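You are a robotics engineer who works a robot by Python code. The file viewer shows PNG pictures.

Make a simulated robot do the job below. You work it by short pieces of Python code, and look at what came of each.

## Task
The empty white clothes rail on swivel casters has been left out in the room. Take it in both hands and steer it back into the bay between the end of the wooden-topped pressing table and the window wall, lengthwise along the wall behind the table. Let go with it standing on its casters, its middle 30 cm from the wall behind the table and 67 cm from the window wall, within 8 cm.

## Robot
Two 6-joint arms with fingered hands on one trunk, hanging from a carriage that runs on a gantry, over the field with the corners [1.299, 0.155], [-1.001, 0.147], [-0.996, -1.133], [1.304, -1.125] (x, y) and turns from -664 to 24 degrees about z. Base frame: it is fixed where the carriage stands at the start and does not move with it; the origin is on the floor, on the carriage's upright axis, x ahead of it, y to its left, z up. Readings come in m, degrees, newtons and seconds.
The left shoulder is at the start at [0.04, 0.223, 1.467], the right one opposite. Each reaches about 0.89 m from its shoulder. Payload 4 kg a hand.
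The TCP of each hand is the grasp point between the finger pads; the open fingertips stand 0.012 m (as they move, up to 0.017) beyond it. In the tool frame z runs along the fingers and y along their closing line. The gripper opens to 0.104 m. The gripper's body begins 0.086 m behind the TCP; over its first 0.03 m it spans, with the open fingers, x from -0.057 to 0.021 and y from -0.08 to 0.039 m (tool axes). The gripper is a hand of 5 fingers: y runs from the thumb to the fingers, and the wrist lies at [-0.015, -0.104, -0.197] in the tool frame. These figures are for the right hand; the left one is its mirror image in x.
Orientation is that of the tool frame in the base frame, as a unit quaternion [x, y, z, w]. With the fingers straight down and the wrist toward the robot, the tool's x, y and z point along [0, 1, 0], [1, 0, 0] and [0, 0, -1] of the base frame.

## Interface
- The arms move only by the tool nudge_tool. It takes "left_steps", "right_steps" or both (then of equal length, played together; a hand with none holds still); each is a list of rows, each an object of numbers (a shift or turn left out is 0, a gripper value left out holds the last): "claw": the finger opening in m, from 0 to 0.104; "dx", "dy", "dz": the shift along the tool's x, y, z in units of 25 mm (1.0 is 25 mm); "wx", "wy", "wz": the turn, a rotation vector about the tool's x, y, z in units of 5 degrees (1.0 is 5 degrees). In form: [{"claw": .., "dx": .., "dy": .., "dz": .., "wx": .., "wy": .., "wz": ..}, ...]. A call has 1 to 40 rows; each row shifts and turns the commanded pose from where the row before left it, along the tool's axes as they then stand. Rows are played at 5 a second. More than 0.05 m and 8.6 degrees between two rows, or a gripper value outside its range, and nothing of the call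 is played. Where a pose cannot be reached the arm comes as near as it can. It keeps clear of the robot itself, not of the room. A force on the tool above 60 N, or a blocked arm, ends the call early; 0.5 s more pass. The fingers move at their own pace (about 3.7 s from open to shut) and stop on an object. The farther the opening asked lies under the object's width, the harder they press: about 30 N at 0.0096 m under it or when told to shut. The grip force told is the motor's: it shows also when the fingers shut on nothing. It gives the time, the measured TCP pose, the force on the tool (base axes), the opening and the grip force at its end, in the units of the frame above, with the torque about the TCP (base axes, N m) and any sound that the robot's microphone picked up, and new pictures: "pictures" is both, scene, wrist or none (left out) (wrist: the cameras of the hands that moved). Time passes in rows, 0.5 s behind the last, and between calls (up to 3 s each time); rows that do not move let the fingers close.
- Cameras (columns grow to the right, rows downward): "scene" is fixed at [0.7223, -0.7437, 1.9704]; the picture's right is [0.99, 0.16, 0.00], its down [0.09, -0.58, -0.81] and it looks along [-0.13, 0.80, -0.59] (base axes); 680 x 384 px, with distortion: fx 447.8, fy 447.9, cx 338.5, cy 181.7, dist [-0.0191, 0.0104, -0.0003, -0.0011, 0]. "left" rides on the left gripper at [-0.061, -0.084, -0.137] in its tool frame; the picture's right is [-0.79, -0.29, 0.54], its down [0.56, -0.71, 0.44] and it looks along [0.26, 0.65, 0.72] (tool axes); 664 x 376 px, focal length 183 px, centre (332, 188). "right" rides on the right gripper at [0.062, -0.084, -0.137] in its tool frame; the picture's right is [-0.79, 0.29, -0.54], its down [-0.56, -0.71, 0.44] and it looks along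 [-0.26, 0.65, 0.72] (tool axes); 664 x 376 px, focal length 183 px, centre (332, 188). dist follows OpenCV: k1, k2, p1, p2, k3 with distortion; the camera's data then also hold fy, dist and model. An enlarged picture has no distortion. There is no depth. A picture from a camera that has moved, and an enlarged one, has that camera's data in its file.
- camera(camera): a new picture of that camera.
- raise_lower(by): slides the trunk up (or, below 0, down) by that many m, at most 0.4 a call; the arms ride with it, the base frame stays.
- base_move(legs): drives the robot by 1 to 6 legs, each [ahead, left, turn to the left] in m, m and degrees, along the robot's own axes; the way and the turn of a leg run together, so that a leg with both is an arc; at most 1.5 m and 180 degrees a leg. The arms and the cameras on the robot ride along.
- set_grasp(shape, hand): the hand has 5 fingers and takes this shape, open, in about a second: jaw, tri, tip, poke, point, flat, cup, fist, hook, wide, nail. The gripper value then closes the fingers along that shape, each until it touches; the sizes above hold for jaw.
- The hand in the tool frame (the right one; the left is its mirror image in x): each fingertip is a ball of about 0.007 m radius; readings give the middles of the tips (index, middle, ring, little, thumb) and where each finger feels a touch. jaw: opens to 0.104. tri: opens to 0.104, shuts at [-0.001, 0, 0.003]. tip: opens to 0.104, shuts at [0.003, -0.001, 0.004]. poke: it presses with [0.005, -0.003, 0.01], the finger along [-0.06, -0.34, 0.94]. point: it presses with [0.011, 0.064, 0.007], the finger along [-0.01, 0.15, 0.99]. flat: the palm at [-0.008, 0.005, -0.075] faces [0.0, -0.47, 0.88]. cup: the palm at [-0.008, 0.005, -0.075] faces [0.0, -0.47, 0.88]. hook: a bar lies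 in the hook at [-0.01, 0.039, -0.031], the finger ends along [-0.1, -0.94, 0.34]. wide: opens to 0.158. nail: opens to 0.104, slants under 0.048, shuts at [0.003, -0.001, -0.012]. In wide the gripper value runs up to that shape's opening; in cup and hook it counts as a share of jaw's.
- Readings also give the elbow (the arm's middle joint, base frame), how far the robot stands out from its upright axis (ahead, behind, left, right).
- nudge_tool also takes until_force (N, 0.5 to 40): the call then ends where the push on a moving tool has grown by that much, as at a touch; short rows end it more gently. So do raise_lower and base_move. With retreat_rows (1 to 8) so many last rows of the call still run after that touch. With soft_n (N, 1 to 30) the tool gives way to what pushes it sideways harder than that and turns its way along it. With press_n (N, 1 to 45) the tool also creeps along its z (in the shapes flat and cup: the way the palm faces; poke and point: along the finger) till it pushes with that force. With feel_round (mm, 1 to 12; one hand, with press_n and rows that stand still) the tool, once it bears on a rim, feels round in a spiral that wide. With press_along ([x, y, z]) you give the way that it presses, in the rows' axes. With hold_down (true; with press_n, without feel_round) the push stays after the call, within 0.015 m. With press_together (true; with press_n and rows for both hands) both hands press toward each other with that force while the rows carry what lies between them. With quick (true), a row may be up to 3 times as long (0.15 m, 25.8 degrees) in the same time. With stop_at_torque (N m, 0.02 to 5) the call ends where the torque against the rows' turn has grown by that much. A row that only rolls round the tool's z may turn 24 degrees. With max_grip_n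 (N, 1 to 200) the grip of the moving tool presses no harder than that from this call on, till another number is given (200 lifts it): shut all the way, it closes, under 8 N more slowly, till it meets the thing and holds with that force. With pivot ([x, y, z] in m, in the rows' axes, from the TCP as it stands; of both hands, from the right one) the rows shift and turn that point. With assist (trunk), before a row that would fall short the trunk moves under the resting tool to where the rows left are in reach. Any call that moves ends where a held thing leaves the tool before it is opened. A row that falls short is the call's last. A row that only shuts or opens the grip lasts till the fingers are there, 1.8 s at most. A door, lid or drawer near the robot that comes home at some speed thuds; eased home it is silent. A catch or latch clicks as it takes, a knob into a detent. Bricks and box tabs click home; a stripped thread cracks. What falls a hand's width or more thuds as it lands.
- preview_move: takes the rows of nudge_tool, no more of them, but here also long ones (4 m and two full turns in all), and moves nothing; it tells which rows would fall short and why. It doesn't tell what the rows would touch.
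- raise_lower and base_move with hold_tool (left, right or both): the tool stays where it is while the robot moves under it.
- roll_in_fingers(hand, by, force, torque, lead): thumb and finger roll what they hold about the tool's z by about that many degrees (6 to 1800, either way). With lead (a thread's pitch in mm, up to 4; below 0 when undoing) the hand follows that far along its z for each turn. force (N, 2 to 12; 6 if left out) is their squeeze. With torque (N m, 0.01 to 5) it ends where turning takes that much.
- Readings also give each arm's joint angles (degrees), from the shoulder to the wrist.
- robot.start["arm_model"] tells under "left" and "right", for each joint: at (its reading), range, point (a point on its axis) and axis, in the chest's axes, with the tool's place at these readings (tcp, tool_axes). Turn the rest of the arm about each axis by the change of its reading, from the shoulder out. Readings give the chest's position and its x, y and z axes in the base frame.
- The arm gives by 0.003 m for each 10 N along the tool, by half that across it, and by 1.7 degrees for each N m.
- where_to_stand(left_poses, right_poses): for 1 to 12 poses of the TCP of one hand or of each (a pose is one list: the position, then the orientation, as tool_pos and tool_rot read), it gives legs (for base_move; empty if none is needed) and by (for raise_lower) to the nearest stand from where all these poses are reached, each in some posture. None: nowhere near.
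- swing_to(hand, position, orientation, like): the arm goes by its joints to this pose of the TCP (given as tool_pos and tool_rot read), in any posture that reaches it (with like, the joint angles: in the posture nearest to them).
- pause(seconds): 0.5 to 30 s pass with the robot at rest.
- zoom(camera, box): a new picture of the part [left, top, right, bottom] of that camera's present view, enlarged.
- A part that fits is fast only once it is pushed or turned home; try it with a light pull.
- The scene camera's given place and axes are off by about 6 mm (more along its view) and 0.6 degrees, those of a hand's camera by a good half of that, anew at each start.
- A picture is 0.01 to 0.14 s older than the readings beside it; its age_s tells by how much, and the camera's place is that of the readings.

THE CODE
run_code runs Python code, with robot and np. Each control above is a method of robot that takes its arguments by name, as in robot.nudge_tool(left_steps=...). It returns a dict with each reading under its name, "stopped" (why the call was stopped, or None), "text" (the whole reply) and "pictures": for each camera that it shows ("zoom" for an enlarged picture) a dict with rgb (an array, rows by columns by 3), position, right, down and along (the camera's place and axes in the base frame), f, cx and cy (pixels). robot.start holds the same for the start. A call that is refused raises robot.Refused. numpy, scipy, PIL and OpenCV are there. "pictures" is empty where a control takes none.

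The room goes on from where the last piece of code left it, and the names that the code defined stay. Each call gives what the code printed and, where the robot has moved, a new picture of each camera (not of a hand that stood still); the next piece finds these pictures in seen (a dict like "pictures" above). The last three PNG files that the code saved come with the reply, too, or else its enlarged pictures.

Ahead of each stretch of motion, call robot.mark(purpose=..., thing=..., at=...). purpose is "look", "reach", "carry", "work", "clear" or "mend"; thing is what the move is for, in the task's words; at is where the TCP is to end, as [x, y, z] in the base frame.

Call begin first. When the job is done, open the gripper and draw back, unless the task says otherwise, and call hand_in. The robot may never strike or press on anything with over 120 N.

Request:
begin()

```text
The code runs in /workdir/runs/start0.
time: 0.0
left_tool_pos: [0.4187, 0.3925, 0.9289]
left_tool_rot: [0.707, 0.707, 0.0, 0.0]
left_force: [0.0, 0.2, 0.5]
left_ft_torque: [-0.03, -0.02, -0.02]
left_finger_gap: 0.1036
left_gripper_force: 0.0
left_shape: jaw
left_fingertips: [[-0.0109, 0.0585, 0.0028], [0.0099, 0.0592, 0.0042], [0.0307, 0.0591, 0.0002], [0.055, 0.0549, -0.0186], [-0.0001, -0.059, 0.0019]]
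left_joint angles: [-12.7, 23.8, 0.0, 103.1, 19.2, -52.5, 6.6]
left_elbow: [0.0005, 0.3631, 1.1567]
right_tool_pos: [0.6123, -0.1159, 0.8748]
right_tool_rot: [0.707, 0.708, 0.0, 0.0]
right_force: [0.1, -0.1, -0.8]
right_ft_torque: [-0.02, 0.0, -0.02]
right_finger_gap: 0.1035
right_gripper_force: 0.1
right_shape: jaw
right_fingertips: [[0.0111, 0.0584, 0.0025], [-0.0096, 0.0587, 0.0037], [-0.0308, 0.0596, -0.0002], [-0.0549, 0.0553, -0.0176], [0.0005, -0.0584, 0.0016]]
right_joint angles: [26.2, -15.1, 0.0, 44.7, -25.6, -36.3, 18.2]
right_elbow: [0.2125, -0.1367, 1.1822]
trunk travel left (down, up): [-0.8, 0.0]
robot x, y, heading: [0.0005, 0.0002, -0.1]
stands out: [0.688, 0.094, 0.455, 0.291]
chest position: [0.0008, -0.0003, 1.4667]
chest axes: [[1.0, 0.0, 0.0], [0.0, 1.0, 0.0], [0.0, 0.0, 1.0]]
at 0 s; pictures: scene, right, left
```

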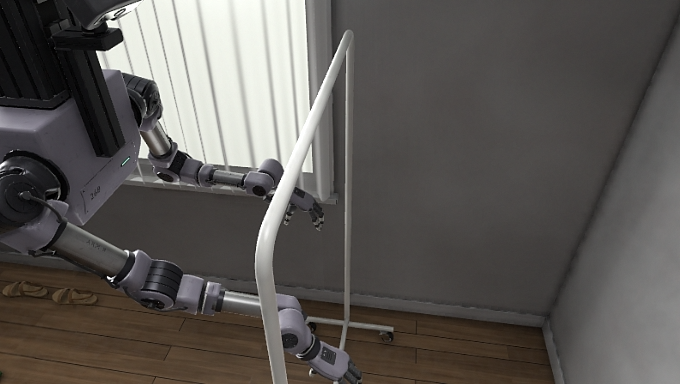

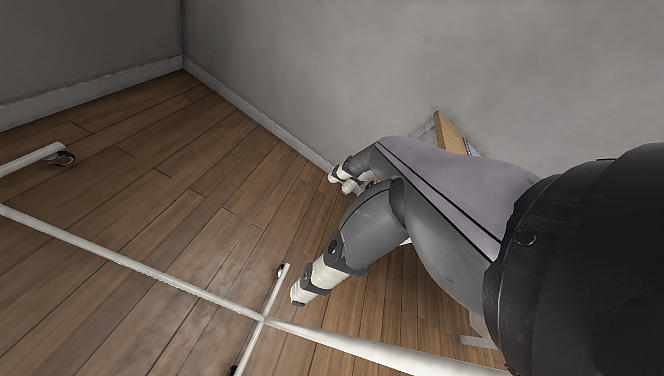

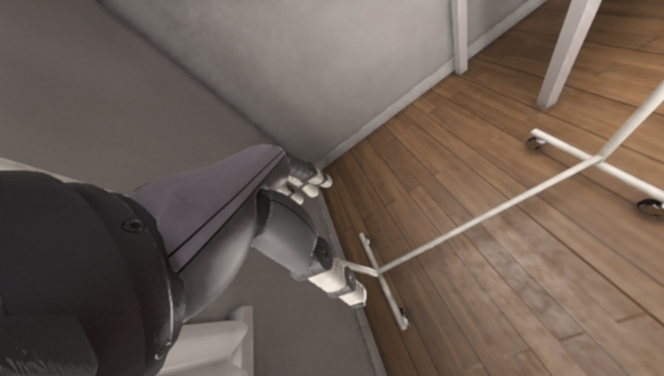

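```python
import numpy as np, json
from PIL import Image
s=robot.start
print(s.keys())
for k,p in s['pictures'].items():
    print(k,{a:(b if a!='rgb' else b.shape) for a,b in p.items()})
    Image.fromarray(p['rgb']).resize((p['rgb'].shape[1]*2,p['rgb'].shape[0]*2),Image.LANCZOS).save(f'{k}0.png')
print(json.dumps(s['arm_model']))
print(s['text'])
```

```text
dict_keys(['stopped', 'text', 'time', 'left_tool_pos', 'left_tool_rot', 'left_force', 'left_ft_torque', 'left_finger_gap', 'left_gripper_force', 'left_shape', 'left_fingertips', 'left_joint angles', 'left_elbow', 'right_tool_pos', 'right_tool_rot', 'right_force', 'right_ft_torque', 'right_finger_gap', 'right_gripper_force', 'right_shape', 'right_fingertips', 'right_joint angles', 'right_elbow', 'trunk travel left (down, up)', 'robot x, y, heading', 'stands out', 'chest position', 'chest axes', 'pictures', 'arm_model'])
scene {'position': array([ 0.7223, -0.7437,  1.9704]), 'right': array([0.9878, 0.1557, 0.    ]), 'down': array([ 0.0917, -0.5815, -0.8084]), 'along': array([-0.1259,  0.7985, -0.5886]), 'f': 447.8, 'cx': 338.5, 'cy': 181.7, 'fy': 447.9, 'dist': array([-0.0191,  0.0104, -0.0003, -0.0011,  0.    ]), 'model': 'radial', 'age_s': 0.043, 'rgb': (384, 680, 3)}
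right {'position': array([ 0.5269, -0.0531,  1.0113]), 'right': array([ 0.289 , -0.7896,  0.5414]), 'down': array([-0.7065, -0.5575, -0.436 ]), 'along': array([ 0.6461, -0.2564, -0.7189]), 'f': 183.4, 'cx': 332.0, 'cy': 188.0, 'age_s': 0.032, 'rgb': (376, 664, 3)}
left {'position': array([0.3348, 0.331 , 1.0656]), 'right': array([-0.2901, -0.788 , -0.5432]), 'down': array([-0.7054,  0.5595, -0.4351]), 'along': array([ 0.6468,  0.257 , -0.7181]), 'f': 183.4, 'cx': 332.0, 'cy': 188.0, 'age_s': 0.046, 'rgb': (376, 664, 3)}
{"left": {"at": [-12.71, 23.81, 0.0, 103.11, 19.21, -52.5, 6.63], "range": [[-66.0, 170.0], [-23.0, 147.0], [0.0, 0.0], [2.0, 144.0], [-164.0, 164.0], [-115.0, 115.0], [-172.0, 172.0]], "point": [[0.04, 0.1523, 0.0], [0.04, 0.223, 0.0], [0.0192, 0.2647, -0.0921], [0.0003, 0.3619, -0.3138], [0.0994, 0.3648, -0.3428], [0.3143, 0.4077, -0.3409], [0.3474, 0.4077, -0.3848]], "axis": [[0.0, -1.0, 0.0], [0.9755, 0.0, -0.22], [0.0, 0.0, 0.0], [-0.0888, -0.9149, -0.3938], [-0.9957, 0.0915, 0.0119], [-0.0921, -0.9933, -0.0695], [-0.6018, 0.0, 0.7987]], "slides": [false, false, false, false, false, false, false], "tcp": [0.4188, 0.3927, -0.5382], "tool_axes": [[0.0, 1.0, 0.0], [1.0, 0.0, 0.0], [0.0, 0.0, -1.0]]}, "right": {"at": [26.17, -15.07, 0.0, 44.69, -25.58, -36.26, 18.22], "range": [[-66.0, 170.0], [-23.0, 147.0], [0.0, 0.0], [2.0, 144.0], [-164.0, 164.0], [-115.0, 115.0], [-172.0, 172.0]], "point": [[0.04, -0.1524, 0.0], [0.04, -0.223, 0.0], [0.084, -0.1962, -0.0895], [0.2137, -0.1335, -0.2849], [0.2958, -0.1097, -0.343], [0.5076, -0.1304, -0.3955], [0.5407, -0.1304, -0.4395]], "axis": [[0.0, -1.0, 0.0], [-0.8975, 0.0, -0.441], [0.0, 0.0, 0.0], [0.1146, -0.9656, -0.2333], [0.9339, 0.1848, -0.306], [0.2496, -0.9499, 0.1881], [0.6018, -0.0001, -0.7987]], "slides":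 [false, false, false, false, false, false, false], "tcp": [0.612, -0.1154, -0.5928], "tool_axes": [[0.0001, 1.0, 0.0], [1.0, -0.0001, -0.0001], [-0.0001, 0.0, -1.0]]}}
time: 0.0
left_tool_pos: [0.4187, 0.3925, 0.9289]
left_tool_rot: [0.707, 0.707, 0.0, 0.0]
left_force: [0.0, 0.2, 0.5]
left_ft_torque: [-0.03, -0.02, -0.02]
left_finger_gap: 0.1036
left_gripper_force: 0.0
left_shape: jaw
left_fingertips: [[-0.0109, 0.0585, 0.0028], [0.0099, 0.0592, 0.0042], [0.0307, 0.0591, 0.0002], [0.055, 0.0549, -0.0186], [-0.0001, -0.059, 0.0019]]
left_joint angles: [-12.7, 23.8, 0.0, 103.1, 19.2, -52.5, 6.6]
left_elbow: [0.0005, 0.3631, 1.1567]
right_tool_pos: [0.6123, -0.1159, 0.8748]
right_tool_rot: [0.707, 0.708, 0.0, 0.0]
right_force: [0.1, -0.1, -0.8]
right_ft_torque: [-0.02, 0.0, -0.02]
right_finger_gap: 0.1035
right_gripper_force: 0.1
right_shape: jaw
right_fingertips: [[0.0111, 0.0584, 0.0025], [-0.0096, 0.0587, 0.0037], [-0.0308, 0.0596, -0.0002], [-0.0549, 0.0553, -0.0176], [0.0005, -0.0584, 0.0016]]
right_joint angles: [26.2, -15.1, 0.0, 44.7, -25.6, -36.3, 18.2]
right_elbow: [0.2125, -0.1367, 1.1822]
trunk travel left (down, up): [-0.8, 0.0]
robot x, y, heading: [0.0005, 0.0002, -0.1]
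stands out: [0.688, 0.094, 0.455, 0.291]
chest position: [0.0008, -0.0003, 1.4667]
chest axes: [[1.0, 0.0, 0.0], [0.0, 1.0, 0.0], [0.0, 0.0, 1.0]]
at 0 s; pictures: scene0.png, right0.png, left0.png
```

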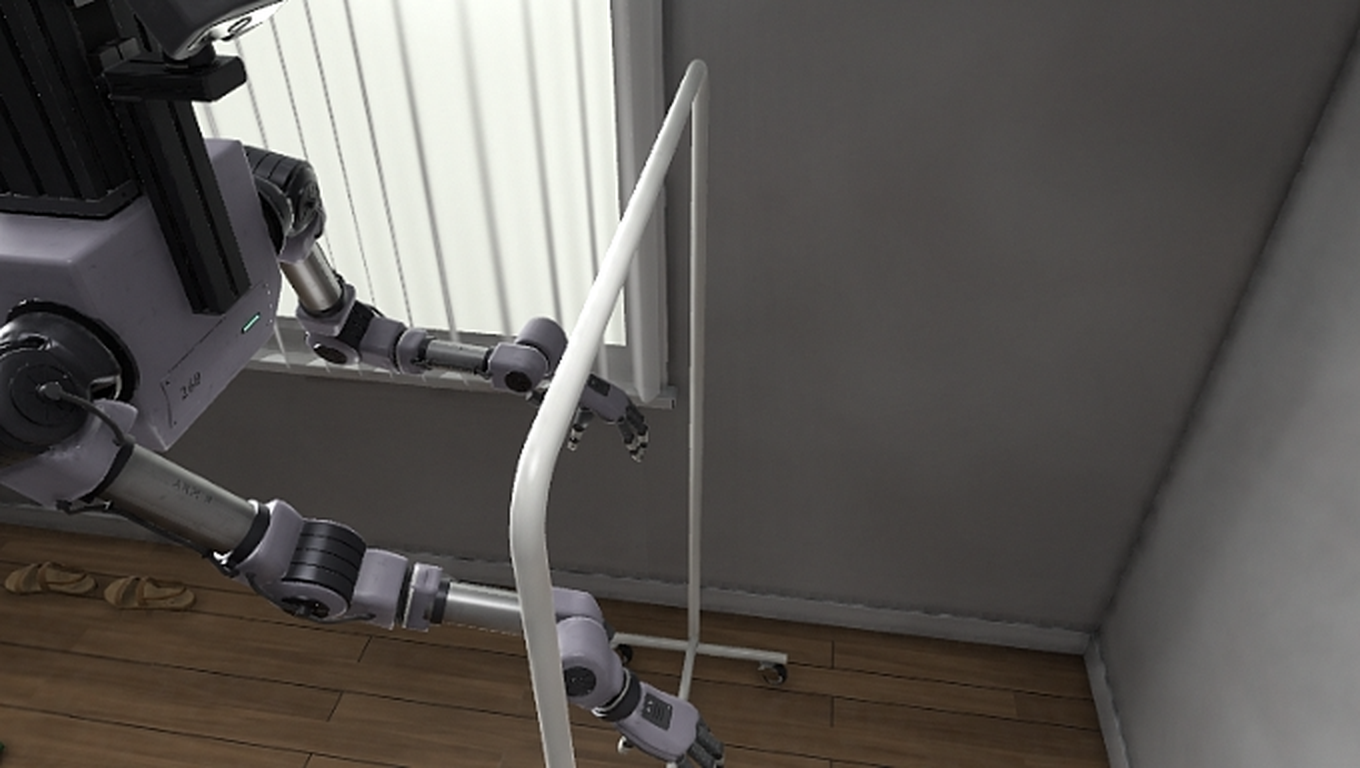

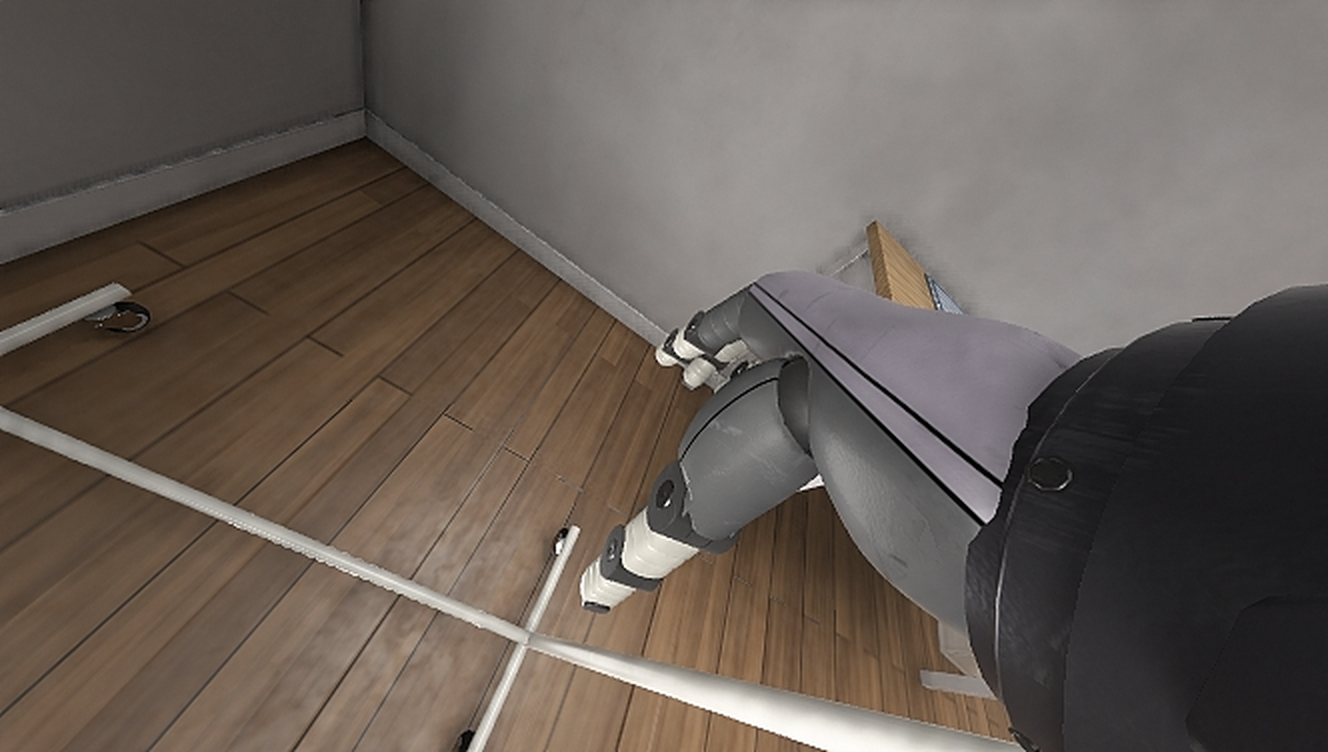

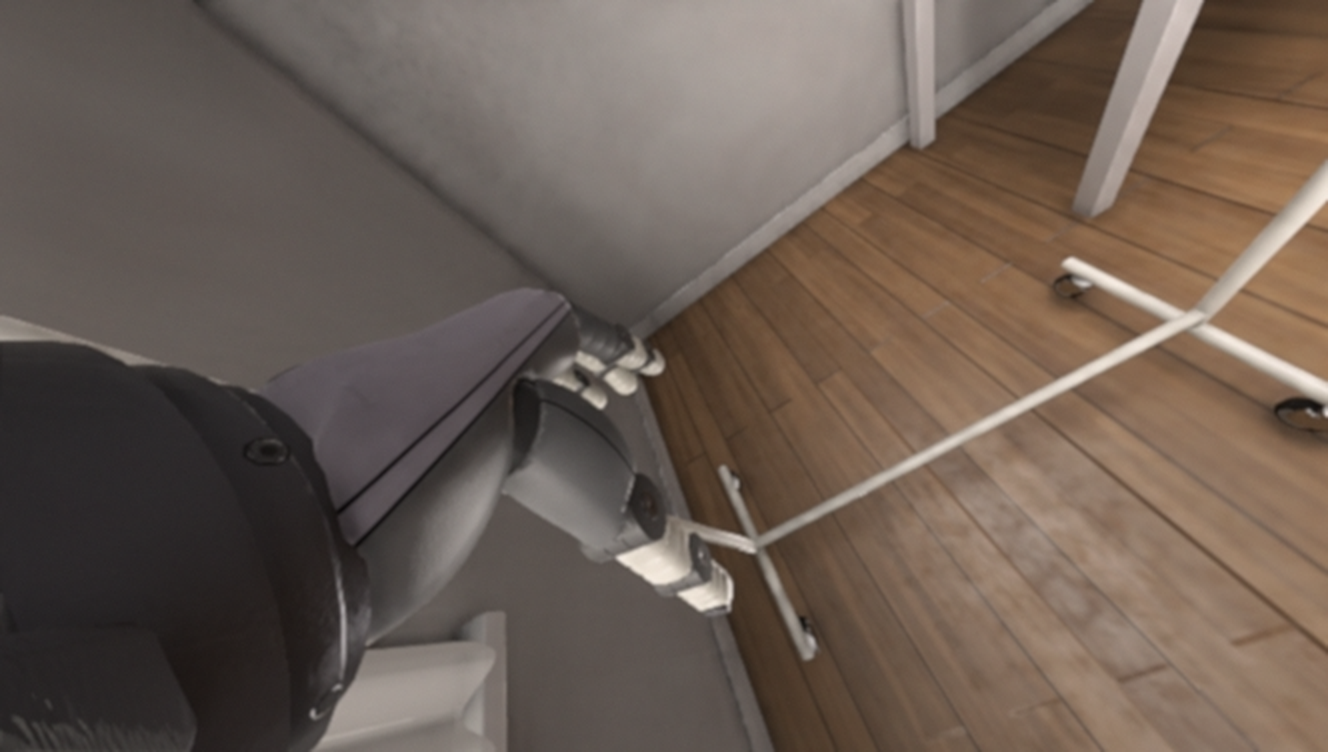

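```python
import cv2
from scipy.spatial.transform import Rotation as Rot
P0=robot.start['pictures']
def ray(p,u,v):
    if 'dist' in p and p.get('dist') is not None:
        K=np.array([[p['f'],0,p['cx']],[0,p.get('fy',p['f']),p['cy']],[0,0,1]])
        x,y=cv2.undistortPoints(np.array([[[u,v]]],float),K,np.array(p['dist']))[0,0]
    else:
        x=(u-p['cx'])/p['f']; y=(v-p['cy'])/p.get('fy',p['f'])
    d=p['along']+x*p['right']+y*p['down']
    return np.array(p['position']),d/np.linalg.norm(d)
def onz(p,u,v,z=0):
    o,d=ray(p,u,v); return o+d*(z-o[2])/d[2]
def tri(*rs):
    A=np.zeros((3,3));b=np.zeros(3)
    for o,d in rs:
        M=np.eye(3)-np.outer(d,d);A+=M;b+=M@o
    x=np.linalg.solve(A,b)
    return x,[round(float(np.linalg.norm(np.cross(x-o,d))),4) for o,d in rs]
def proj(p,X):
    X=np.atleast_2d(X)-p['position']
    c=np.stack([X@p['right'],X@p['down'],X@p['along']],1)
    if 'dist' in p and p.get('dist') is not None:
        K=np.array([[p['f'],0,p['cx']],[0,p.get('fy',p['f']),p['cy']],[0,0,1]])
        return cv2.projectPoints(c,np.zeros(3),np.zeros(3),K,np.array(p['dist']))[0][:,0]
    return np.stack([p['cx']+p['f']*c[:,0]/c[:,2],p['cy']+p['f']*c[:,1]/c[:,2]],1)
np.set_printoptions(precision=4,suppress=True)
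S,R,L=P0['scene'],P0['right'],P0['left']
print('corner floor', onz(S,1086/2,655/2), onz(R,367/2,137/2))
print('window wall floor', onz(S,705/2,611/2),onz(S,0,522/2), onz(R,0,263/2), onz(L,775/2,750/2))
print('back wall floor', onz(S,1108/2,765/2), onz(R,655/2,345/2), onz(L,650/2,335/2), onz(L,905/2,147/2),onz(L,1095/2,2/2))
print('far junction',tri(ray(S,694/2,648/2),ray(L,757/2,544/2)))
print('near junction',tri(ray(R,526/2,638/2),ray(L,1197/2,320/2)))
print('far foot front end',tri(ray(S,787/2,659/2),ray(L,722/2,467/2),ray(R,124/2,290/2)))
print('far foot back end',tri(ray(S,614/2,638/2),ray(L,809/2,657/2)))
print('near foot front end',tri(ray(R,575/2,528/2),ray(L,1066/2,263/2)))
print('table legs',onz(L,1090/2,220/2),onz(L,920/2,150/2))
zs=[]
for cam,box in [('scene',[290,10,410,90]),('scene',[220,180,340,300]),('scene',[290,290,420,370])]:
    z=robot.zoom(camera=cam,box=box); zs.append(z['pictures']['zoom']); print({a:(b if a!='rgb' else b.shape) for a,b in zs[-1].items()})
```

```text
corner floor [1.5498 0.8252 0.    ] [1.5373 0.8111 0.    ]
window wall floor [0.5538 0.8143 0.    ] [-1.5909  0.8064 -0.    ] [0.747  0.8161 0.    ] [0.206  0.8043 0.    ]
back wall floor [1.5384 0.5189 0.    ] [ 1.5431 -0.3293  0.    ] [1.5449 0.6998 0.    ] [ 1.5241 -0.4782  0.    ] [ 1.5317 -1.116   0.    ]
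far junction (array([0.5554, 0.6091, 0.1188]), [0.0047, 0.0047])
near junction (array([ 0.5524, -0.3114,  0.1163]), [0.002, 0.002])
far foot front end (array([0.7786, 0.6146, 0.1072]), [0.0022, 0.0036, 0.0054])
far foot back end (array([0.3368, 0.6256, 0.0823]), [0.0093, 0.0093])
near foot front end (array([ 0.7843, -0.3167,  0.0871]), [0.0038, 0.0038])
table legs [ 0.8932 -0.4894  0.    ] [ 1.4644 -0.4886  0.    ]
{'position': array([ 0.7223, -0.7437,  1.9704]), 'right': array([0.9878, 0.1557, 0.    ]), 'down': array([ 0.0917, -0.5815, -0.8084]), 'along': array([-0.1259,  0.7985, -0.5886]), 'f': 2141.0, 'cx': 284.3, 'cy': 823.2, 'age_s': 0.043, 'rgb': (385, 680, 3)}
{'position': array([ 0.7223, -0.7437,  1.9704]), 'right': array([0.9878, 0.1557, 0.    ]), 'down': array([ 0.0917, -0.5815, -0.8084]), 'along': array([-0.1259,  0.7985, -0.5886]), 'f': 1432.9, 'cx': 527.2, 'cy': 5.4, 'age_s': 0.043, 'rgb': (385, 680, 3)}
{'position': array([ 0.7223, -0.7437,  1.9704]), 'right': array([0.9878, 0.1557, 0.    ]), 'down': array([ 0.0917, -0.5815, -0.8084]), 'along': array([-0.1259,  0.7985, -0.5886]), 'f': 2136.4, 'cx': 260.2, 'cy': -517.3, 'age_s': 0.043, 'rgb': (385, 680, 3)}
at 0 s; pictures: 002_zoom.png, 003_zoom.png, 004_zoom.png
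```

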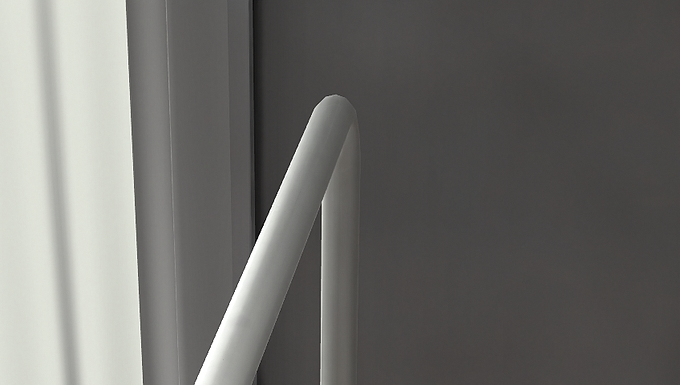

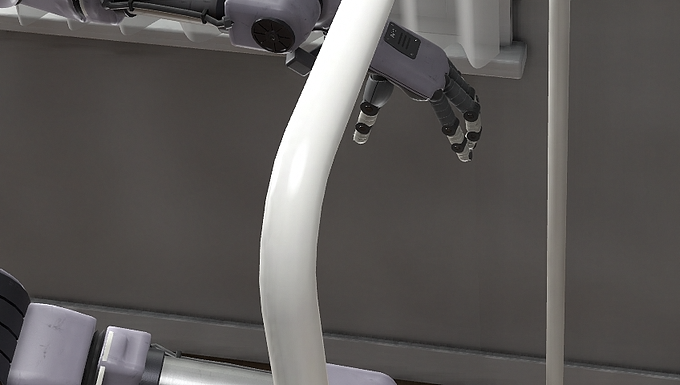

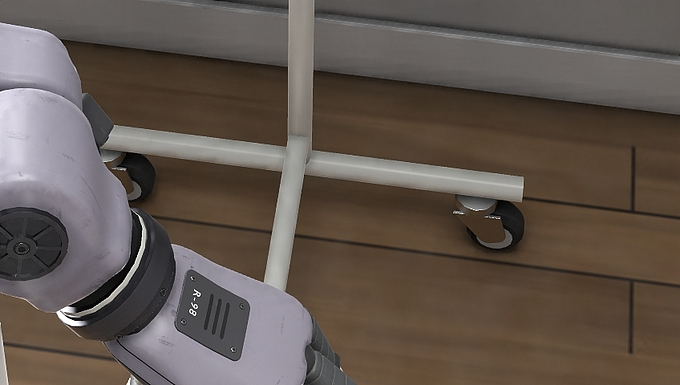

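```python
def Z(cam,box):
    return robot.zoom(camera=cam,box=box)['pictures']['zoom']
zr1=Z('right',[220,250,440,376])
zr2=Z('right',[380,90,520,170])
zr3=Z('right',[120,20,260,100])
```

```text
at 0 s; pictures: 005_zoom.png, 006_zoom.png, 007_zoom.png
```

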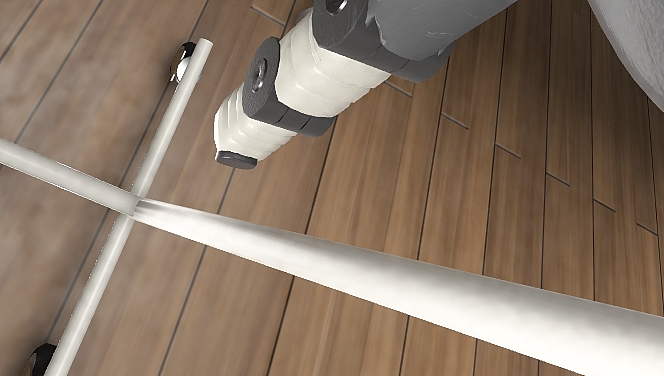

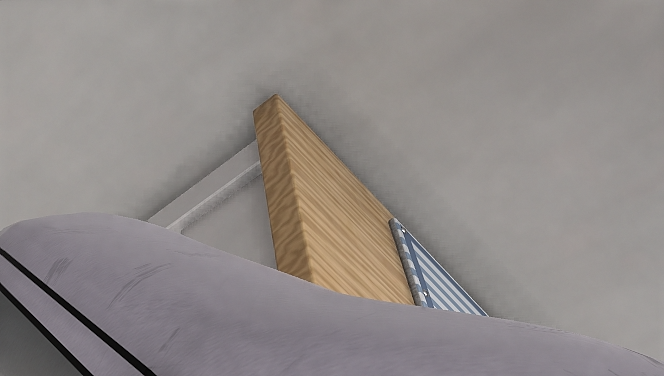

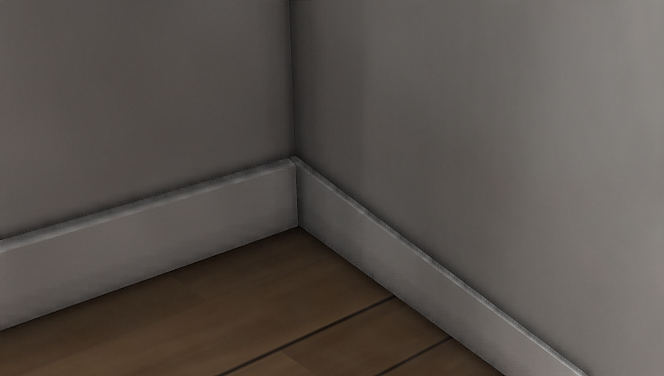

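```python
zl1=Z('left',[300,220,500,335])
zl2=Z('left',[480,100,664,230])
zl3=Z('left',[430,0,630,115])
```

```text
at 0 s; pictures: 008_zoom.png, 009_zoom.png, 010_zoom.png
```

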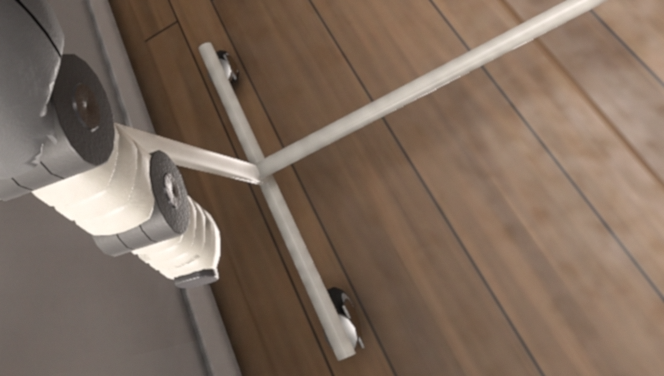

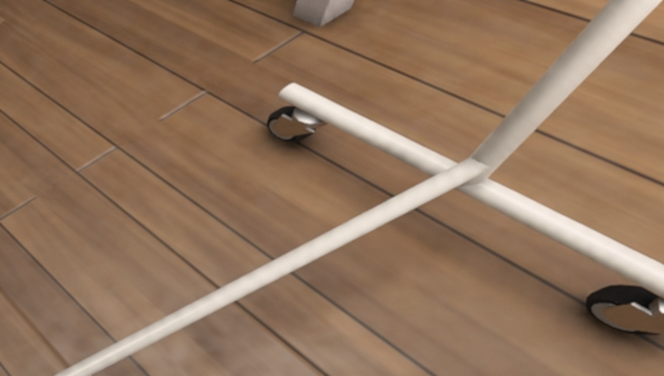

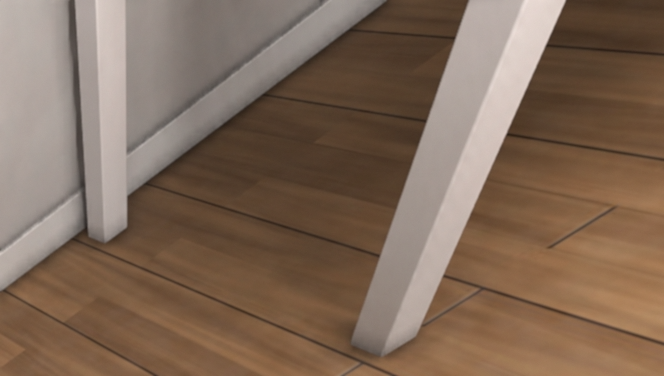

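```python
from scipy.optimize import least_squares
def ldist(r,a,dirn):
    o,d=r; n=np.cross(d,dirn); n/=np.linalg.norm(n); return abs((a-o)@n)
z1,z2,z3=zs
E_far=[(z1,322,300),(z1,359,300),(z1,321,380),(z1,357,380),(z2,549,100),(z2,569,100),(z2,546,350),(z2,563,350),(z3,288,20),(z3,314,20),(z3,288,120),(z3,312,120),(zl1,200,148),(zl1,200,170)]
E_near=[(z2,273,380),(z2,327,380),(z2,267,340),(z2,322,340),(zr1,400,257),(zr1,400,311),(zr1,580,298),(zr1,580,373),(zr1,200,212),(zr1,200,243),(zl2,609,0),(zl2,660,10),(zl2,520,102),(zl2,540,127)]
E_top=[(z1,196,380),(z1,247,380),(z1,280,180),(z1,329,180),(z2,341,2),(z2,393,2),(z2,311,70),(z2,368,70)]
def res(q):
    xf,yf,xn,yn,h,r,zb=q
    up=np.array([0,0,1.]);F=np.array([xf,yf,0]);N=np.array([xn,yn,0]);u=(F-N)/np.linalg.norm(F-N)
    e=[ldist(ray(*a),F,up)-r for a in E_far]+[ldist(ray(*a),N,up)-r for a in E_near]+[ldist(ray(*a),N+up*h,u)-r for a in E_top]
    for a,B in [((z3,297,150),F),((zl1,262,172),F),((zr1,132,206),N),((zl2,475,173),N)]:
        o,d=ray(*a); e+=list(0.7*np.cross(B+up*zb-o,d))
    return np.array(e)
sol=least_squares(res,[.555,.61,.552,-.311,1.55,.014,.11]); print(sol.x); print(res(sol.x)*1000)
print('corner',onz(zr3,298,226),'wall',onz(zr3,0,331),onz(zr3,502,375))
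o,d=ray(zr3,293,100);print(o+d*(1.555-o[0])/d[0])
for uv in [(275,94),(253,112),(390,218)]:
    o,d=ray(zr2,*uv);print('table back',o+d*(1.53-o[0])/d[0])
print('table end', onz(zr2,275,94,.85),onz(zr2,311,280,.85))
print('legs',onz(zl3,351,345),onz(zl3,381,356),onz(zl3,415,335),onz(zl3,105,243))
print('skirt',onz(zl3,0,292),onz(zl3,386,2))
print('skirt S',onz(z3,60,40),onz(z3,679,114))
```

```text
[ 0.5479  0.612   0.5499 -0.3136  1.5463  0.0123  0.1236]
[ 1.3695 -1.1119  1.4575 -1.2993 -0.3848  0.6269 -0.2611  0.0312 -0.3024
  0.9432 -1.4767  1.1924  0.6693 -1.1086  6.1979 -5.5376  6.0265 -5.5255
  0.0372 -1.0624  0.2999 -1.1482 -1.0988 -0.2071  4.5299 -1.287   4.3671
 -4.2192  0.0532 -2.6751  2.9386 -1.874  -1.9014  1.4641 -1.9847  2.2613
  2.6081  1.018   0.501  -0.1686 -5.0216 -1.5361  2.2913 -0.2828  0.1424
  4.2611 -1.5991  2.0674]
corner [1.5365 0.8152 0.    ] wall [1.1501 0.8141 0.    ] [1.5352 0.5223 0.    ]
[1.555  0.8297 0.1528]
table back [ 1.53   -0.4811  0.8123]
table back [ 1.53   -0.482   0.7872]
table back [ 1.53   -0.6841  0.8094]
table end [ 1.34   -0.4001  0.85  ] [ 1.0637 -0.3998  0.85  ]
legs [ 0.942  -0.4927  0.    ] [ 0.8984 -0.4945  0.    ] [ 0.8984 -0.5418  0.    ] [ 1.4665 -0.4944  0.    ]
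skirt [ 1.5446 -0.304   0.    ] [ 1.5403 -1.1187  0.    ]
skirt S [0.2428 0.8145 0.    ] [0.9481 0.8212 0.    ]
at 0 s; pictures: none, as the robot has not moved
```

```python
zs4=Z('scene',[260,170,370,235])
zl4=Z('left',[160,290,312,376])
zs5=Z('scene',[280,322,390,384])
```

```text
at 0 s; pictures: 011_zoom.png, 012_zoom.png, 013_zoom.png
```

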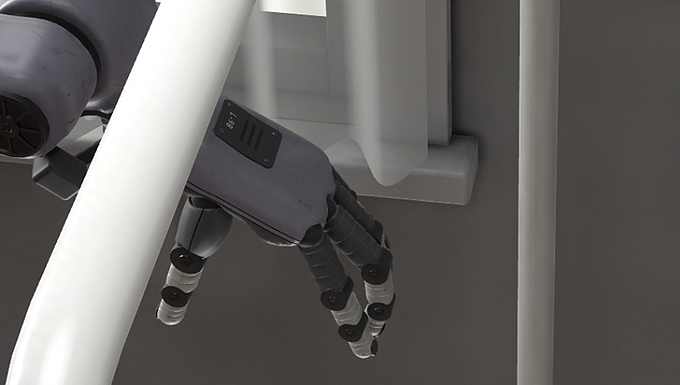

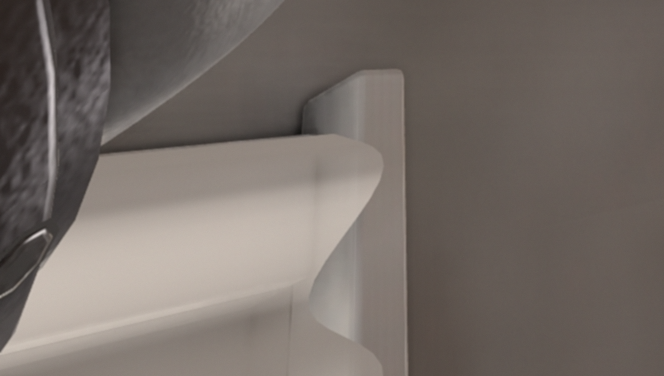

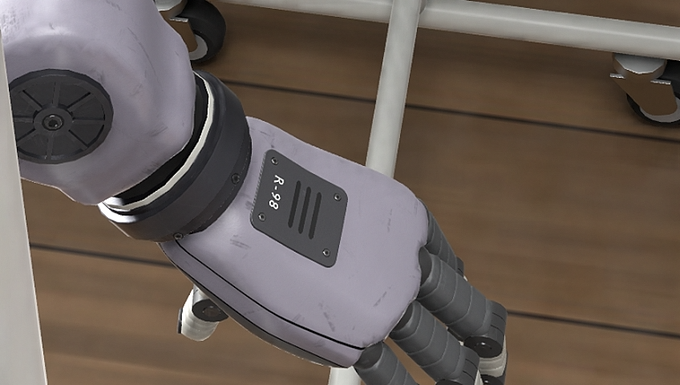

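```python
print('sill',tri(ray(zs4,467,205),ray(zl4,403,70)),'curtain',tri(ray(zs4,386,186),ray(zl4,383,165)))
def pose(r,h): return np.array(r[h+'_tool_pos']),Rot.from_quat(r[h+'_tool_rot'])
def tips(r,h):
    p,q=pose(r,h); return p+q.apply(np.array(r[h+'_fingertips']))
print('L tips in zs4',proj(zs4,tips(s,'left')))
print('R tips in zs5',proj(zs5,tips(s,'right')))
print('R thumb in zr1',proj(zr1,tips(s,'right'))[4],'L thumb in zl1',proj(zl1,tips(s,'left'))[4])
AM=s['arm_model']
def fk(h,q,chest=np.array([0.0008,-0.0003,1.4667])):
    m=AM[h];Rm=np.eye(3);t=np.zeros(3);pts=[]
    for i in range(7):
        a=np.array(m['axis'][i]);p=np.array(m['point'][i]);pts.append(Rm@p+t+chest)
        if np.linalg.norm(a)<.5: continue
        Ri=Rot.from_rotvec(a/np.linalg.norm(a)*np.radians(q[i]-m['at'][i])).as_matrix()
        t=t+Rm@(p-Ri@p);Rm=Rm@Ri
    return Rm@np.array(m['tcp'])+t+chest,Rot.from_matrix(Rm@np.array(m['tool_axes']).T),np.array(pts)
idx=[0,1,3,4,5,6]
def ik(h,p,r,q0):
    lo=np.array(AM[h]['range'])[idx,0];hi=np.array(AM[h]['range'])[idx,1]
    def f(x):
        q=np.zeros(7);q[idx]=x;pp,rr,_=fk(h,q)
        return np.r_[pp-p,0.2*(rr*r.inv()).as_rotvec()]
    so=least_squares(f,np.clip(np.array(q0)[idx],lo+.01,hi-.01),bounds=(lo,hi),xtol=1e-12,ftol=1e-12,gtol=1e-12)
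    q=np.zeros(7);q[idx]=so.x;return q,np.linalg.norm(so.fun)
RL=Rot.from_matrix(np.array([[0,0,-1],[0,1,0],[1,0,0]]).T)
RR=Rot.from_matrix(np.array([[0,0,1],[0,-1,0],[1,0,0]]).T)
for zz in (1.1,1.2):
  for yaw in (-15,0,15):
    for h,p,r in (('left',[.56,.612,zz],RL),('right',[.56,-.314,zz],RR)):
        q,e=ik(h,np.array(p),Rot.from_euler('z',yaw,degrees=True)*r,s[h+'_joint angles'])
        print(zz,yaw,h,q.round(0),round(e,4),'elbow',fk(h,q)[2][3].round(2))
```

```text
sill (array([0.476 , 0.7591, 0.7317]), [0.0047, 0.0047]) curtain (array([0.4238, 0.7188, 0.7749]), [0.0047, 0.0047])
L tips in zs4 [[364.2228 356.7043]
 [372.1723 335.0042]
 [378.4237 306.7895]
 [378.3759 255.7419]
 [172.3554 322.4175]]
R tips in zs5 [[475.7505 346.3931]
 [470.3777 394.477 ]
 [466.4352 438.7135]
 [449.2343 471.9757]
 [199.1568 328.3984]]
R thumb in zr1 [264.9798 128.0532] L thumb in zl1 [199.4975 247.1545]
1.1 -15 left [-1. 42.  0. 77. 93. 17. 41.] 0.0 elbow [0.07 0.46 1.21]
1.1 -15 right [  1.  -9.   0.  98.  88.  51. -12.] 0.0 elbow [ 0.08 -0.17  1.13]
1.1 0 left [ -0.  41.   0.  81. 120.  32.  13.] 0.0 elbow [0.07 0.45 1.21]
1.1 0 right [ -5.   0.   0. 105. 103.  38. -16.] 0.0 elbow [ 0.04 -0.22  1.12]
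1.1 15 left [  5.  34.   0.  82. 122.  47.   3.] 0.0 elbow [0.09 0.42 1.19]
1.1 15 right [ -8.  12.   0. 106. 119.  27. -19.] 0.0 elbow [ 0.03 -0.29  1.13]
1.2 -15 left [ -9.  62.   0.  92. 134.  25.  19.] 0.0 elbow [0.05 0.53 1.3 ]
1.2 -15 right [  3. -10.   0.  92. -95. -52. 172.] 0.0045 elbow [ 0.09 -0.16  1.13]
1.2 0 left [ -5.  56.   0.  96. 144.  42.   2.] 0.0 elbow [0.05 0.51 1.27]
1.2 0 right [ -2.  -4.   0.  98. -86. -37. 170.] 0.0 elbow [ 0.06 -0.2   1.12]
1.2 15 left [  5.  33.   0.  84. -50. -50. 172.] 0.0256 elbow [0.09 0.41 1.18]
1.2 15 right [ -5.   5.   0. 101. -71. -24. 165.] 0.0 elbow [ 0.04 -0.25  1.12]
at 0 s; pictures: none, as the robot has not moved
```

```python
def rows_from(ps,rs,claw=None):
    out=[]
    for k in range(1,len(ps)):
        d=rs[k-1].inv().apply(ps[k]-ps[k-1])/0.025
        w=np.degrees((rs[k-1].inv()*rs[k]).as_rotvec())/5
        r=dict(zip(['dx','dy','dz','wx','wy','wz'],map(float,np.r_[d,w])))
        if claw is not None: r['claw']=float(claw if np.isscalar(claw) else claw[k-1])
        out.append(r)
    return out
def bez(cp,t):
    cp=[np.array(c,float) for c in cp]
    while len(cp)>1: cp=[a*(1-t)+b*t for a,b in zip(cp[:-1],cp[1:])]
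    return cp[0]
def path(cp,r0,r1,n):
    ts=0.5-0.5*np.cos(np.pi*np.arange(n+1)/n);w=(r0.inv()*r1).as_rotvec()
    return [bez(cp,t) for t in ts],[r0*Rot.from_rotvec(w*t) for t in ts]
ZG=1.10
UF=np.array([.549,.612,ZG]);UN=np.array([.551,-.314,ZG])
GL=Rot.from_euler('z',15,degrees=True)*RL; GR=RR
pl,ql=pose(s,'left');pr,qr=pose(s,'right')
preL=UF-GL.apply([0,0,.07]);preR=UN-GR.apply([0,0,.07])
n=24
PL=path([pl,[.42,.55,1.07],preL],ql,GL,n);PR=path([pr,[.44,-.16,.98],preR],qr,GR,n)
def handpts(h):
    g=np.array([[x,y,z] for x in np.linspace(-.061,.024,4) for y in np.linspace(-.08,.074,8) for z in np.linspace(-.129,.012,6)]+[[.08,-.1,-.137]])
    if h=='left': g[:,0]*=-1
    return g
for h,(ps,rs),U in (('left',PL,UF),('right',PR,UN)):
    q=np.array(s[h+'_joint angles'])
    for k,(p,r) in enumerate(zip(ps,rs)):
        q,e=ik(h,p,r,q);W=p+r.apply(handpts(h))
        if k%2==0: print(h,k,p.round(3),q.round(0),round(e,4),'clear',round(np.linalg.norm((W-U)[:,:2],axis=1).min()-.0125,3),'ymax',W[:,1].max().round(3))
rl,rr=rows_from(*PL),rows_from(*PR)
print(robot.preview_move(left_steps=rl,right_steps=rr)['text'])
```

```text
left 0 [0.419 0.392 0.929] [-13.  24.   0. 103.  19. -52.   7.] 0.0 clear 0.156 ymax 0.454
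left 2 [0.419 0.398 0.934] [-14.  26.   0. 104.  20. -50.   9.] 0.0 clear 0.149 ymax 0.463
left 4 [0.419 0.413 0.947] [-17.  30.   0. 105.  21. -44.  18.] 0.0 clear 0.131 ymax 0.49
left 6 [0.42  0.436 0.968] [-22.  36.   0. 105.  19. -33.  33.] 0.0 clear 0.11 ymax 0.528
left 8 [0.423 0.464 0.993] [-27.  41.   0. 102.   3. -19.  63.] 0.0 clear 0.087 ymax 0.572
left 10 [0.428 0.494 1.018] [-31.  54.   0.  88. -82. -10. 172.] 0.0014 clear 0.075 ymax 0.613
left 12 [0.435 0.522 1.042] [-31.  51.   0.  89. -72. -21. 172.] 0.0142 clear 0.062 ymax 0.642
left 14 [0.444 0.546 1.063] [-28.  46.   0.  90. -64. -30. 172.] 0.0259 clear 0.05 ymax 0.658
left 16 [0.454 0.565 1.078] [-23.  41.   0.  90. -59. -38. 172.] 0.0361 clear 0.055 ymax 0.66
left 18 [0.465 0.579 1.089] [-17.  36.   0.  90. -55. -45. 172.] 0.0452 clear 0.057 ymax 0.663
left 20 [0.473 0.587 1.095] [-12.  33.   0.  90. -52. -50. 172.] 0.0532 clear 0.053 ymax 0.667
left 22 [0.479 0.592 1.099] [ -9.  31.   0.  89. -50. -53. 172.] 0.0589 clear 0.048 ymax 0.668
left 24 [0.481 0.594 1.1  ] [ -8.  31.   0.  89. -50. -55. 172.] 0.061 clear 0.046 ymax 0.668
right 0 [ 0.612 -0.116  0.875] [ 26. -15.   0.  45. -25. -37.  18.] 0.0 clear 0.125 ymax -0.036
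right 2 [ 0.606 -0.117  0.878] [ 23. -15.   0.  50. -25. -37.  18.] 0.0 clear 0.122 ymax -0.038
right 4 [ 0.59  -0.122  0.889] [ 17. -16.   0.  61. -23. -37.  18.] 0.0 clear 0.11 ymax -0.045
right 6 [ 0.566 -0.131  0.906] [  8. -16.   0.  73. -21. -35.  21.] 0.0 clear 0.086 ymax -0.057
right 8 [ 0.539 -0.145  0.928] [ -0. -16.   0.  84. -20. -29.  28.] 0.0 clear 0.045 ymax -0.072
right 10 [ 0.514 -0.164  0.955] [ -8. -16.   0.  91. -24. -20.  44.] 0.0 clear 0.04 ymax -0.091
right 12 [ 0.493 -0.187  0.984] [-15.  -8.   0.  89. -75.  -9. 114.] 0.0 clear 0.033 ymax -0.113
right 14 [ 0.48  -0.215  1.013] [ -19.   -1.    0.   91. -109.  -15.  168.] 0.0 clear 0.031 ymax -0.135
right 16 [ 0.474 -0.244  1.041] [ -20.   -2.    0.   95. -103.  -21.  172.] 0.0114 clear 0.026 ymax -0.16
right 18 [ 0.474 -0.271  1.065] [-19.  -3.   0.  98. -96. -27. 172.] 0.0225 clear 0.04 ymax -0.181
right 20 [ 0.476 -0.294  1.084] [-18.  -3.   0. 100. -90. -32. 172.] 0.0302 clear 0.046 ymax -0.198
right 22 [ 0.48  -0.309  1.096] [-17.  -4.   0. 101. -86. -35. 172.] 0.0347 clear 0.046 ymax -0.21
right 24 [ 0.481 -0.314  1.1  ] [-16.  -4.   0. 101. -85. -36. 172.] 0.0362 clear 0.046 ymax -0.214
left hand would fall short: row 10, 11, 12, 14, 16, 18, 20, 22 (row 10: the arm can't take that pose from this posture; short by 0.018 m and 7.0 degrees; another posture of the arm reaches the last pose; with assist the robot looks for a place from which the rows are in reach)
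right hand would fall short: row 2, 3, 4, 5, 6, 7, 8, 9, 10, 11, 12, 13, 14, 15 (row 2: the arm would meet the robot's body; short by 0.005 m and 2.0 degrees; another posture of the arm reaches the last pose; with assist the robot looks for a place from which the rows are in reach)
left fingertips at the last pose, as now bent (base frame): [[0.469, 0.651, 1.111], [0.47, 0.652, 1.09], [0.466, 0.651, 1.069], [0.45, 0.643, 1.045], [0.499, 0.538, 1.1]]
right fingertips at the last pose, as now bent (base frame): [[0.483, -0.371, 1.11], [0.484, -0.372, 1.089], [0.48, -0.372, 1.068], [0.462, -0.368, 1.044], [0.483, -0.254, 1.099]]
at 0 s; pictures: scene
```

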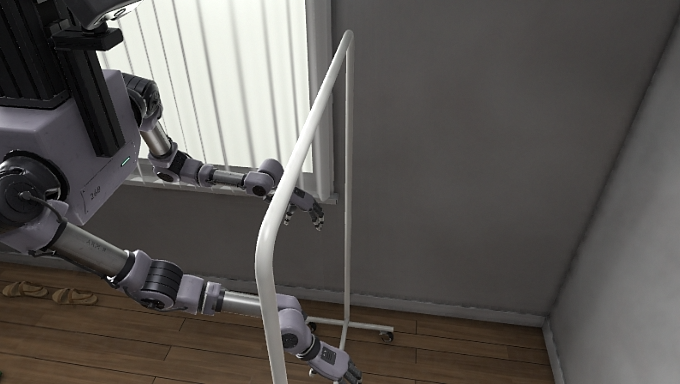

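```python
qL0=np.array(s['left_joint angles']);qR0=np.array(s['right_joint angles'])
qL0,_=ik('left',pl,ql,qL0);qR0,_=ik('right',pr,qr,qR0)
qL1,e1=ik('left',preL,GL,[5,34,0,82,122,47,3]);qR1,e2=ik('right',preR,GR,[-5,0,0,105,103,38,-16])
print(qL1,e1,qR1,e2)
def jpath(h,cp,n):
    ts=0.5-0.5*np.cos(np.pi*np.arange(n+1)/n)
    qs=[bez(cp,t) for t in ts];F=[fk(h,q) for q in qs]
    return [f[0] for f in F],[f[1] for f in F],qs
def show(h,J,U,step=2):
    for k,(p,r,q) in enumerate(zip(*J)):
        W=p+r.apply(handpts(h))
        if k%step==0: print(h,k,p.round(3),q.round(0),'clear',round(np.linalg.norm((W-U)[:,:2],axis=1).min()-.0125,3),'ymax',W[:,1].max().round(3))
n=28
JL=jpath('left',[qL0,qL1],n)
mid=(qR0+qR1)/2; mid[0]-=8; mid[3]+=8
JR=jpath('right',[qR0,mid,qR1],n)
show('left',JL,UF);show('right',JR,UN)
rl,rr=rows_from(*JL[:2]),rows_from(*JR[:2])
print(max(5*np.linalg.norm([r['wx'],r['wy'],r['wz']]) for r in rl+rr))
print(robot.preview_move(left_steps=rl,right_steps=rr)['text'])
```

```text
[-11.3777  39.7916   0.      97.2629 125.32    56.8512   6.8957] 2.8710674513542833e-16 [-17.7638  -0.3724   0.     116.3029 100.8506  37.6725 -14.0478] 1.0097471174651563e-14
left 0 [0.419 0.393 0.929] [-13.  24.   0. 103.  19. -52.   7.] clear 0.156 ymax 0.454
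left 2 [0.423 0.389 0.93 ] [-13.  24.   0. 103.  21. -51.   7.] clear 0.156 ymax 0.453
left 4 [0.435 0.38  0.936] [-13.  25.   0. 103.  24. -47.   7.] clear 0.155 ymax 0.452
left 6 [0.454 0.368 0.948] [-13.  26.   0. 103.  31. -41.   7.] clear 0.152 ymax 0.454
left 8 [0.476 0.357 0.968] [-13.  27.   0. 102.  39. -32.   7.] clear 0.145 ymax 0.46
left 10 [0.5   0.352 0.998] [-12.  28.   0. 102.  49. -22.   7.] clear 0.13 ymax 0.475
left 12 [0.52  0.362 1.035] [-12.  30.   0. 101.  60. -10.   7.] clear 0.109 ymax 0.5
left 14 [0.535 0.387 1.07 ] [-12.  32.   0. 100.  72.   2.   7.] clear 0.088 ymax 0.533
left 16 [0.541 0.425 1.099] [-12.  34.   0. 100.  84.  14.   7.] clear 0.065 ymax 0.567
left 18 [0.537 0.471 1.115] [-12.  35.   0.  99.  95.  26.   7.] clear 0.036 ymax 0.596
left 20 [0.526 0.514 1.119] [-12.  37.   0.  98. 105.  36.   7.] clear -0.0 ymax 0.617
left 22 [0.511 0.55  1.115] [-12.  38.   0.  98. 114.  45.   7.] clear 0.015 ymax 0.633
left 24 [0.496 0.575 1.108] [-11.  39.   0.  98. 120.  51.   7.] clear 0.033 ymax 0.654
left 26 [0.485 0.589 1.102] [-11.  40.   0.  97. 124.  55.   7.] clear 0.043 ymax 0.665
left 28 [0.481 0.594 1.1  ] [-11.  40.   0.  97. 125.  57.   7.] clear 0.046 ymax 0.668
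right 0 [ 0.612 -0.116  0.875] [ 26. -15.   0.  45. -25. -37.  18.] clear 0.125 ymax -0.036
right 2 [ 0.612 -0.115  0.874] [ 25. -15.   0.  46. -24. -36.  17.] clear 0.123 ymax -0.038
right 4 [ 0.612 -0.113  0.875] [ 23. -14.   0.  50. -19. -33.  16.] clear 0.118 ymax -0.044
right 6 [ 0.611 -0.111  0.879] [ 20. -13.   0.  55. -12. -28.  14.] clear 0.108 ymax -0.053
right 8 [ 0.611 -0.114  0.893] [ 15. -12.   0.  61.  -2. -23.  12.] clear 0.092 ymax -0.067
right 10 [ 0.61  -0.125  0.918] [ 10. -11.   0.  69.  10. -16.   9.] clear 0.067 ymax -0.078
right 12 [ 0.604 -0.146  0.953] [ 5. -9.  0. 77. 24. -8.  5.] clear 0.029 ymax -0.088
right 14 [ 0.592 -0.176  0.993] [ 0. -8.  0. 85. 38.  1.  2.] clear -0.0 ymax -0.107
right 16 [ 0.573 -0.211  1.032] [-5. -6.  0. 92. 52.  9. -2.] clear -0.005 ymax -0.134
right 18 [ 0.55  -0.245  1.062] [-9. -5.  0. 99. 65. 17. -5.] clear -0.007 ymax -0.162
right 20 [ 0.527 -0.273  1.083] [-12.  -3.   0. 105.  77.  24.  -8.] clear -0.01 ymax -0.182
right 22 [ 0.507 -0.294  1.094] [-15.  -2.   0. 110.  87.  30. -11.] clear 0.016 ymax -0.196
right 24 [ 0.493 -0.306  1.098] [-16.  -1.   0. 114.  95.  34. -12.] clear 0.033 ymax -0.206
right 26 [ 0.484 -0.312  1.1  ] [-17.  -1.   0. 116.  99.  37. -14.] clear 0.043 ymax -0.212
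right 28 [ 0.481 -0.314  1.1  ] [-18.  -0.   0. 116. 101.  38. -14.] clear 0.046 ymax -0.214
7.812061631278247
right hand would fall short: row 4, 5, 6, 7, 8, 9, 10, 11, 12, 13, 14, 15, 16, 17, 18, 19, 20, 21, 22, 23, 24, 25, 26 (row 4: the arm would meet the robot's body; short by 0.001 m and 3.0 degrees; another posture of the arm reaches the last pose; with assist the robot looks for a place from which the rows are in reach)
left fingertips at the last pose, as now bent (base frame): [[0.47, 0.651, 1.111], [0.47, 0.652, 1.09], [0.466, 0.651, 1.069], [0.45, 0.643, 1.045], [0.499, 0.538, 1.1]]
right fingertips at the last pose, as now bent (base frame): [[0.483, -0.371, 1.11], [0.484, -0.372, 1.089], [0.48, -0.372, 1.068], [0.462, -0.368, 1.044], [0.482, -0.254, 1.099]]
at 0 s; pictures: scene
```

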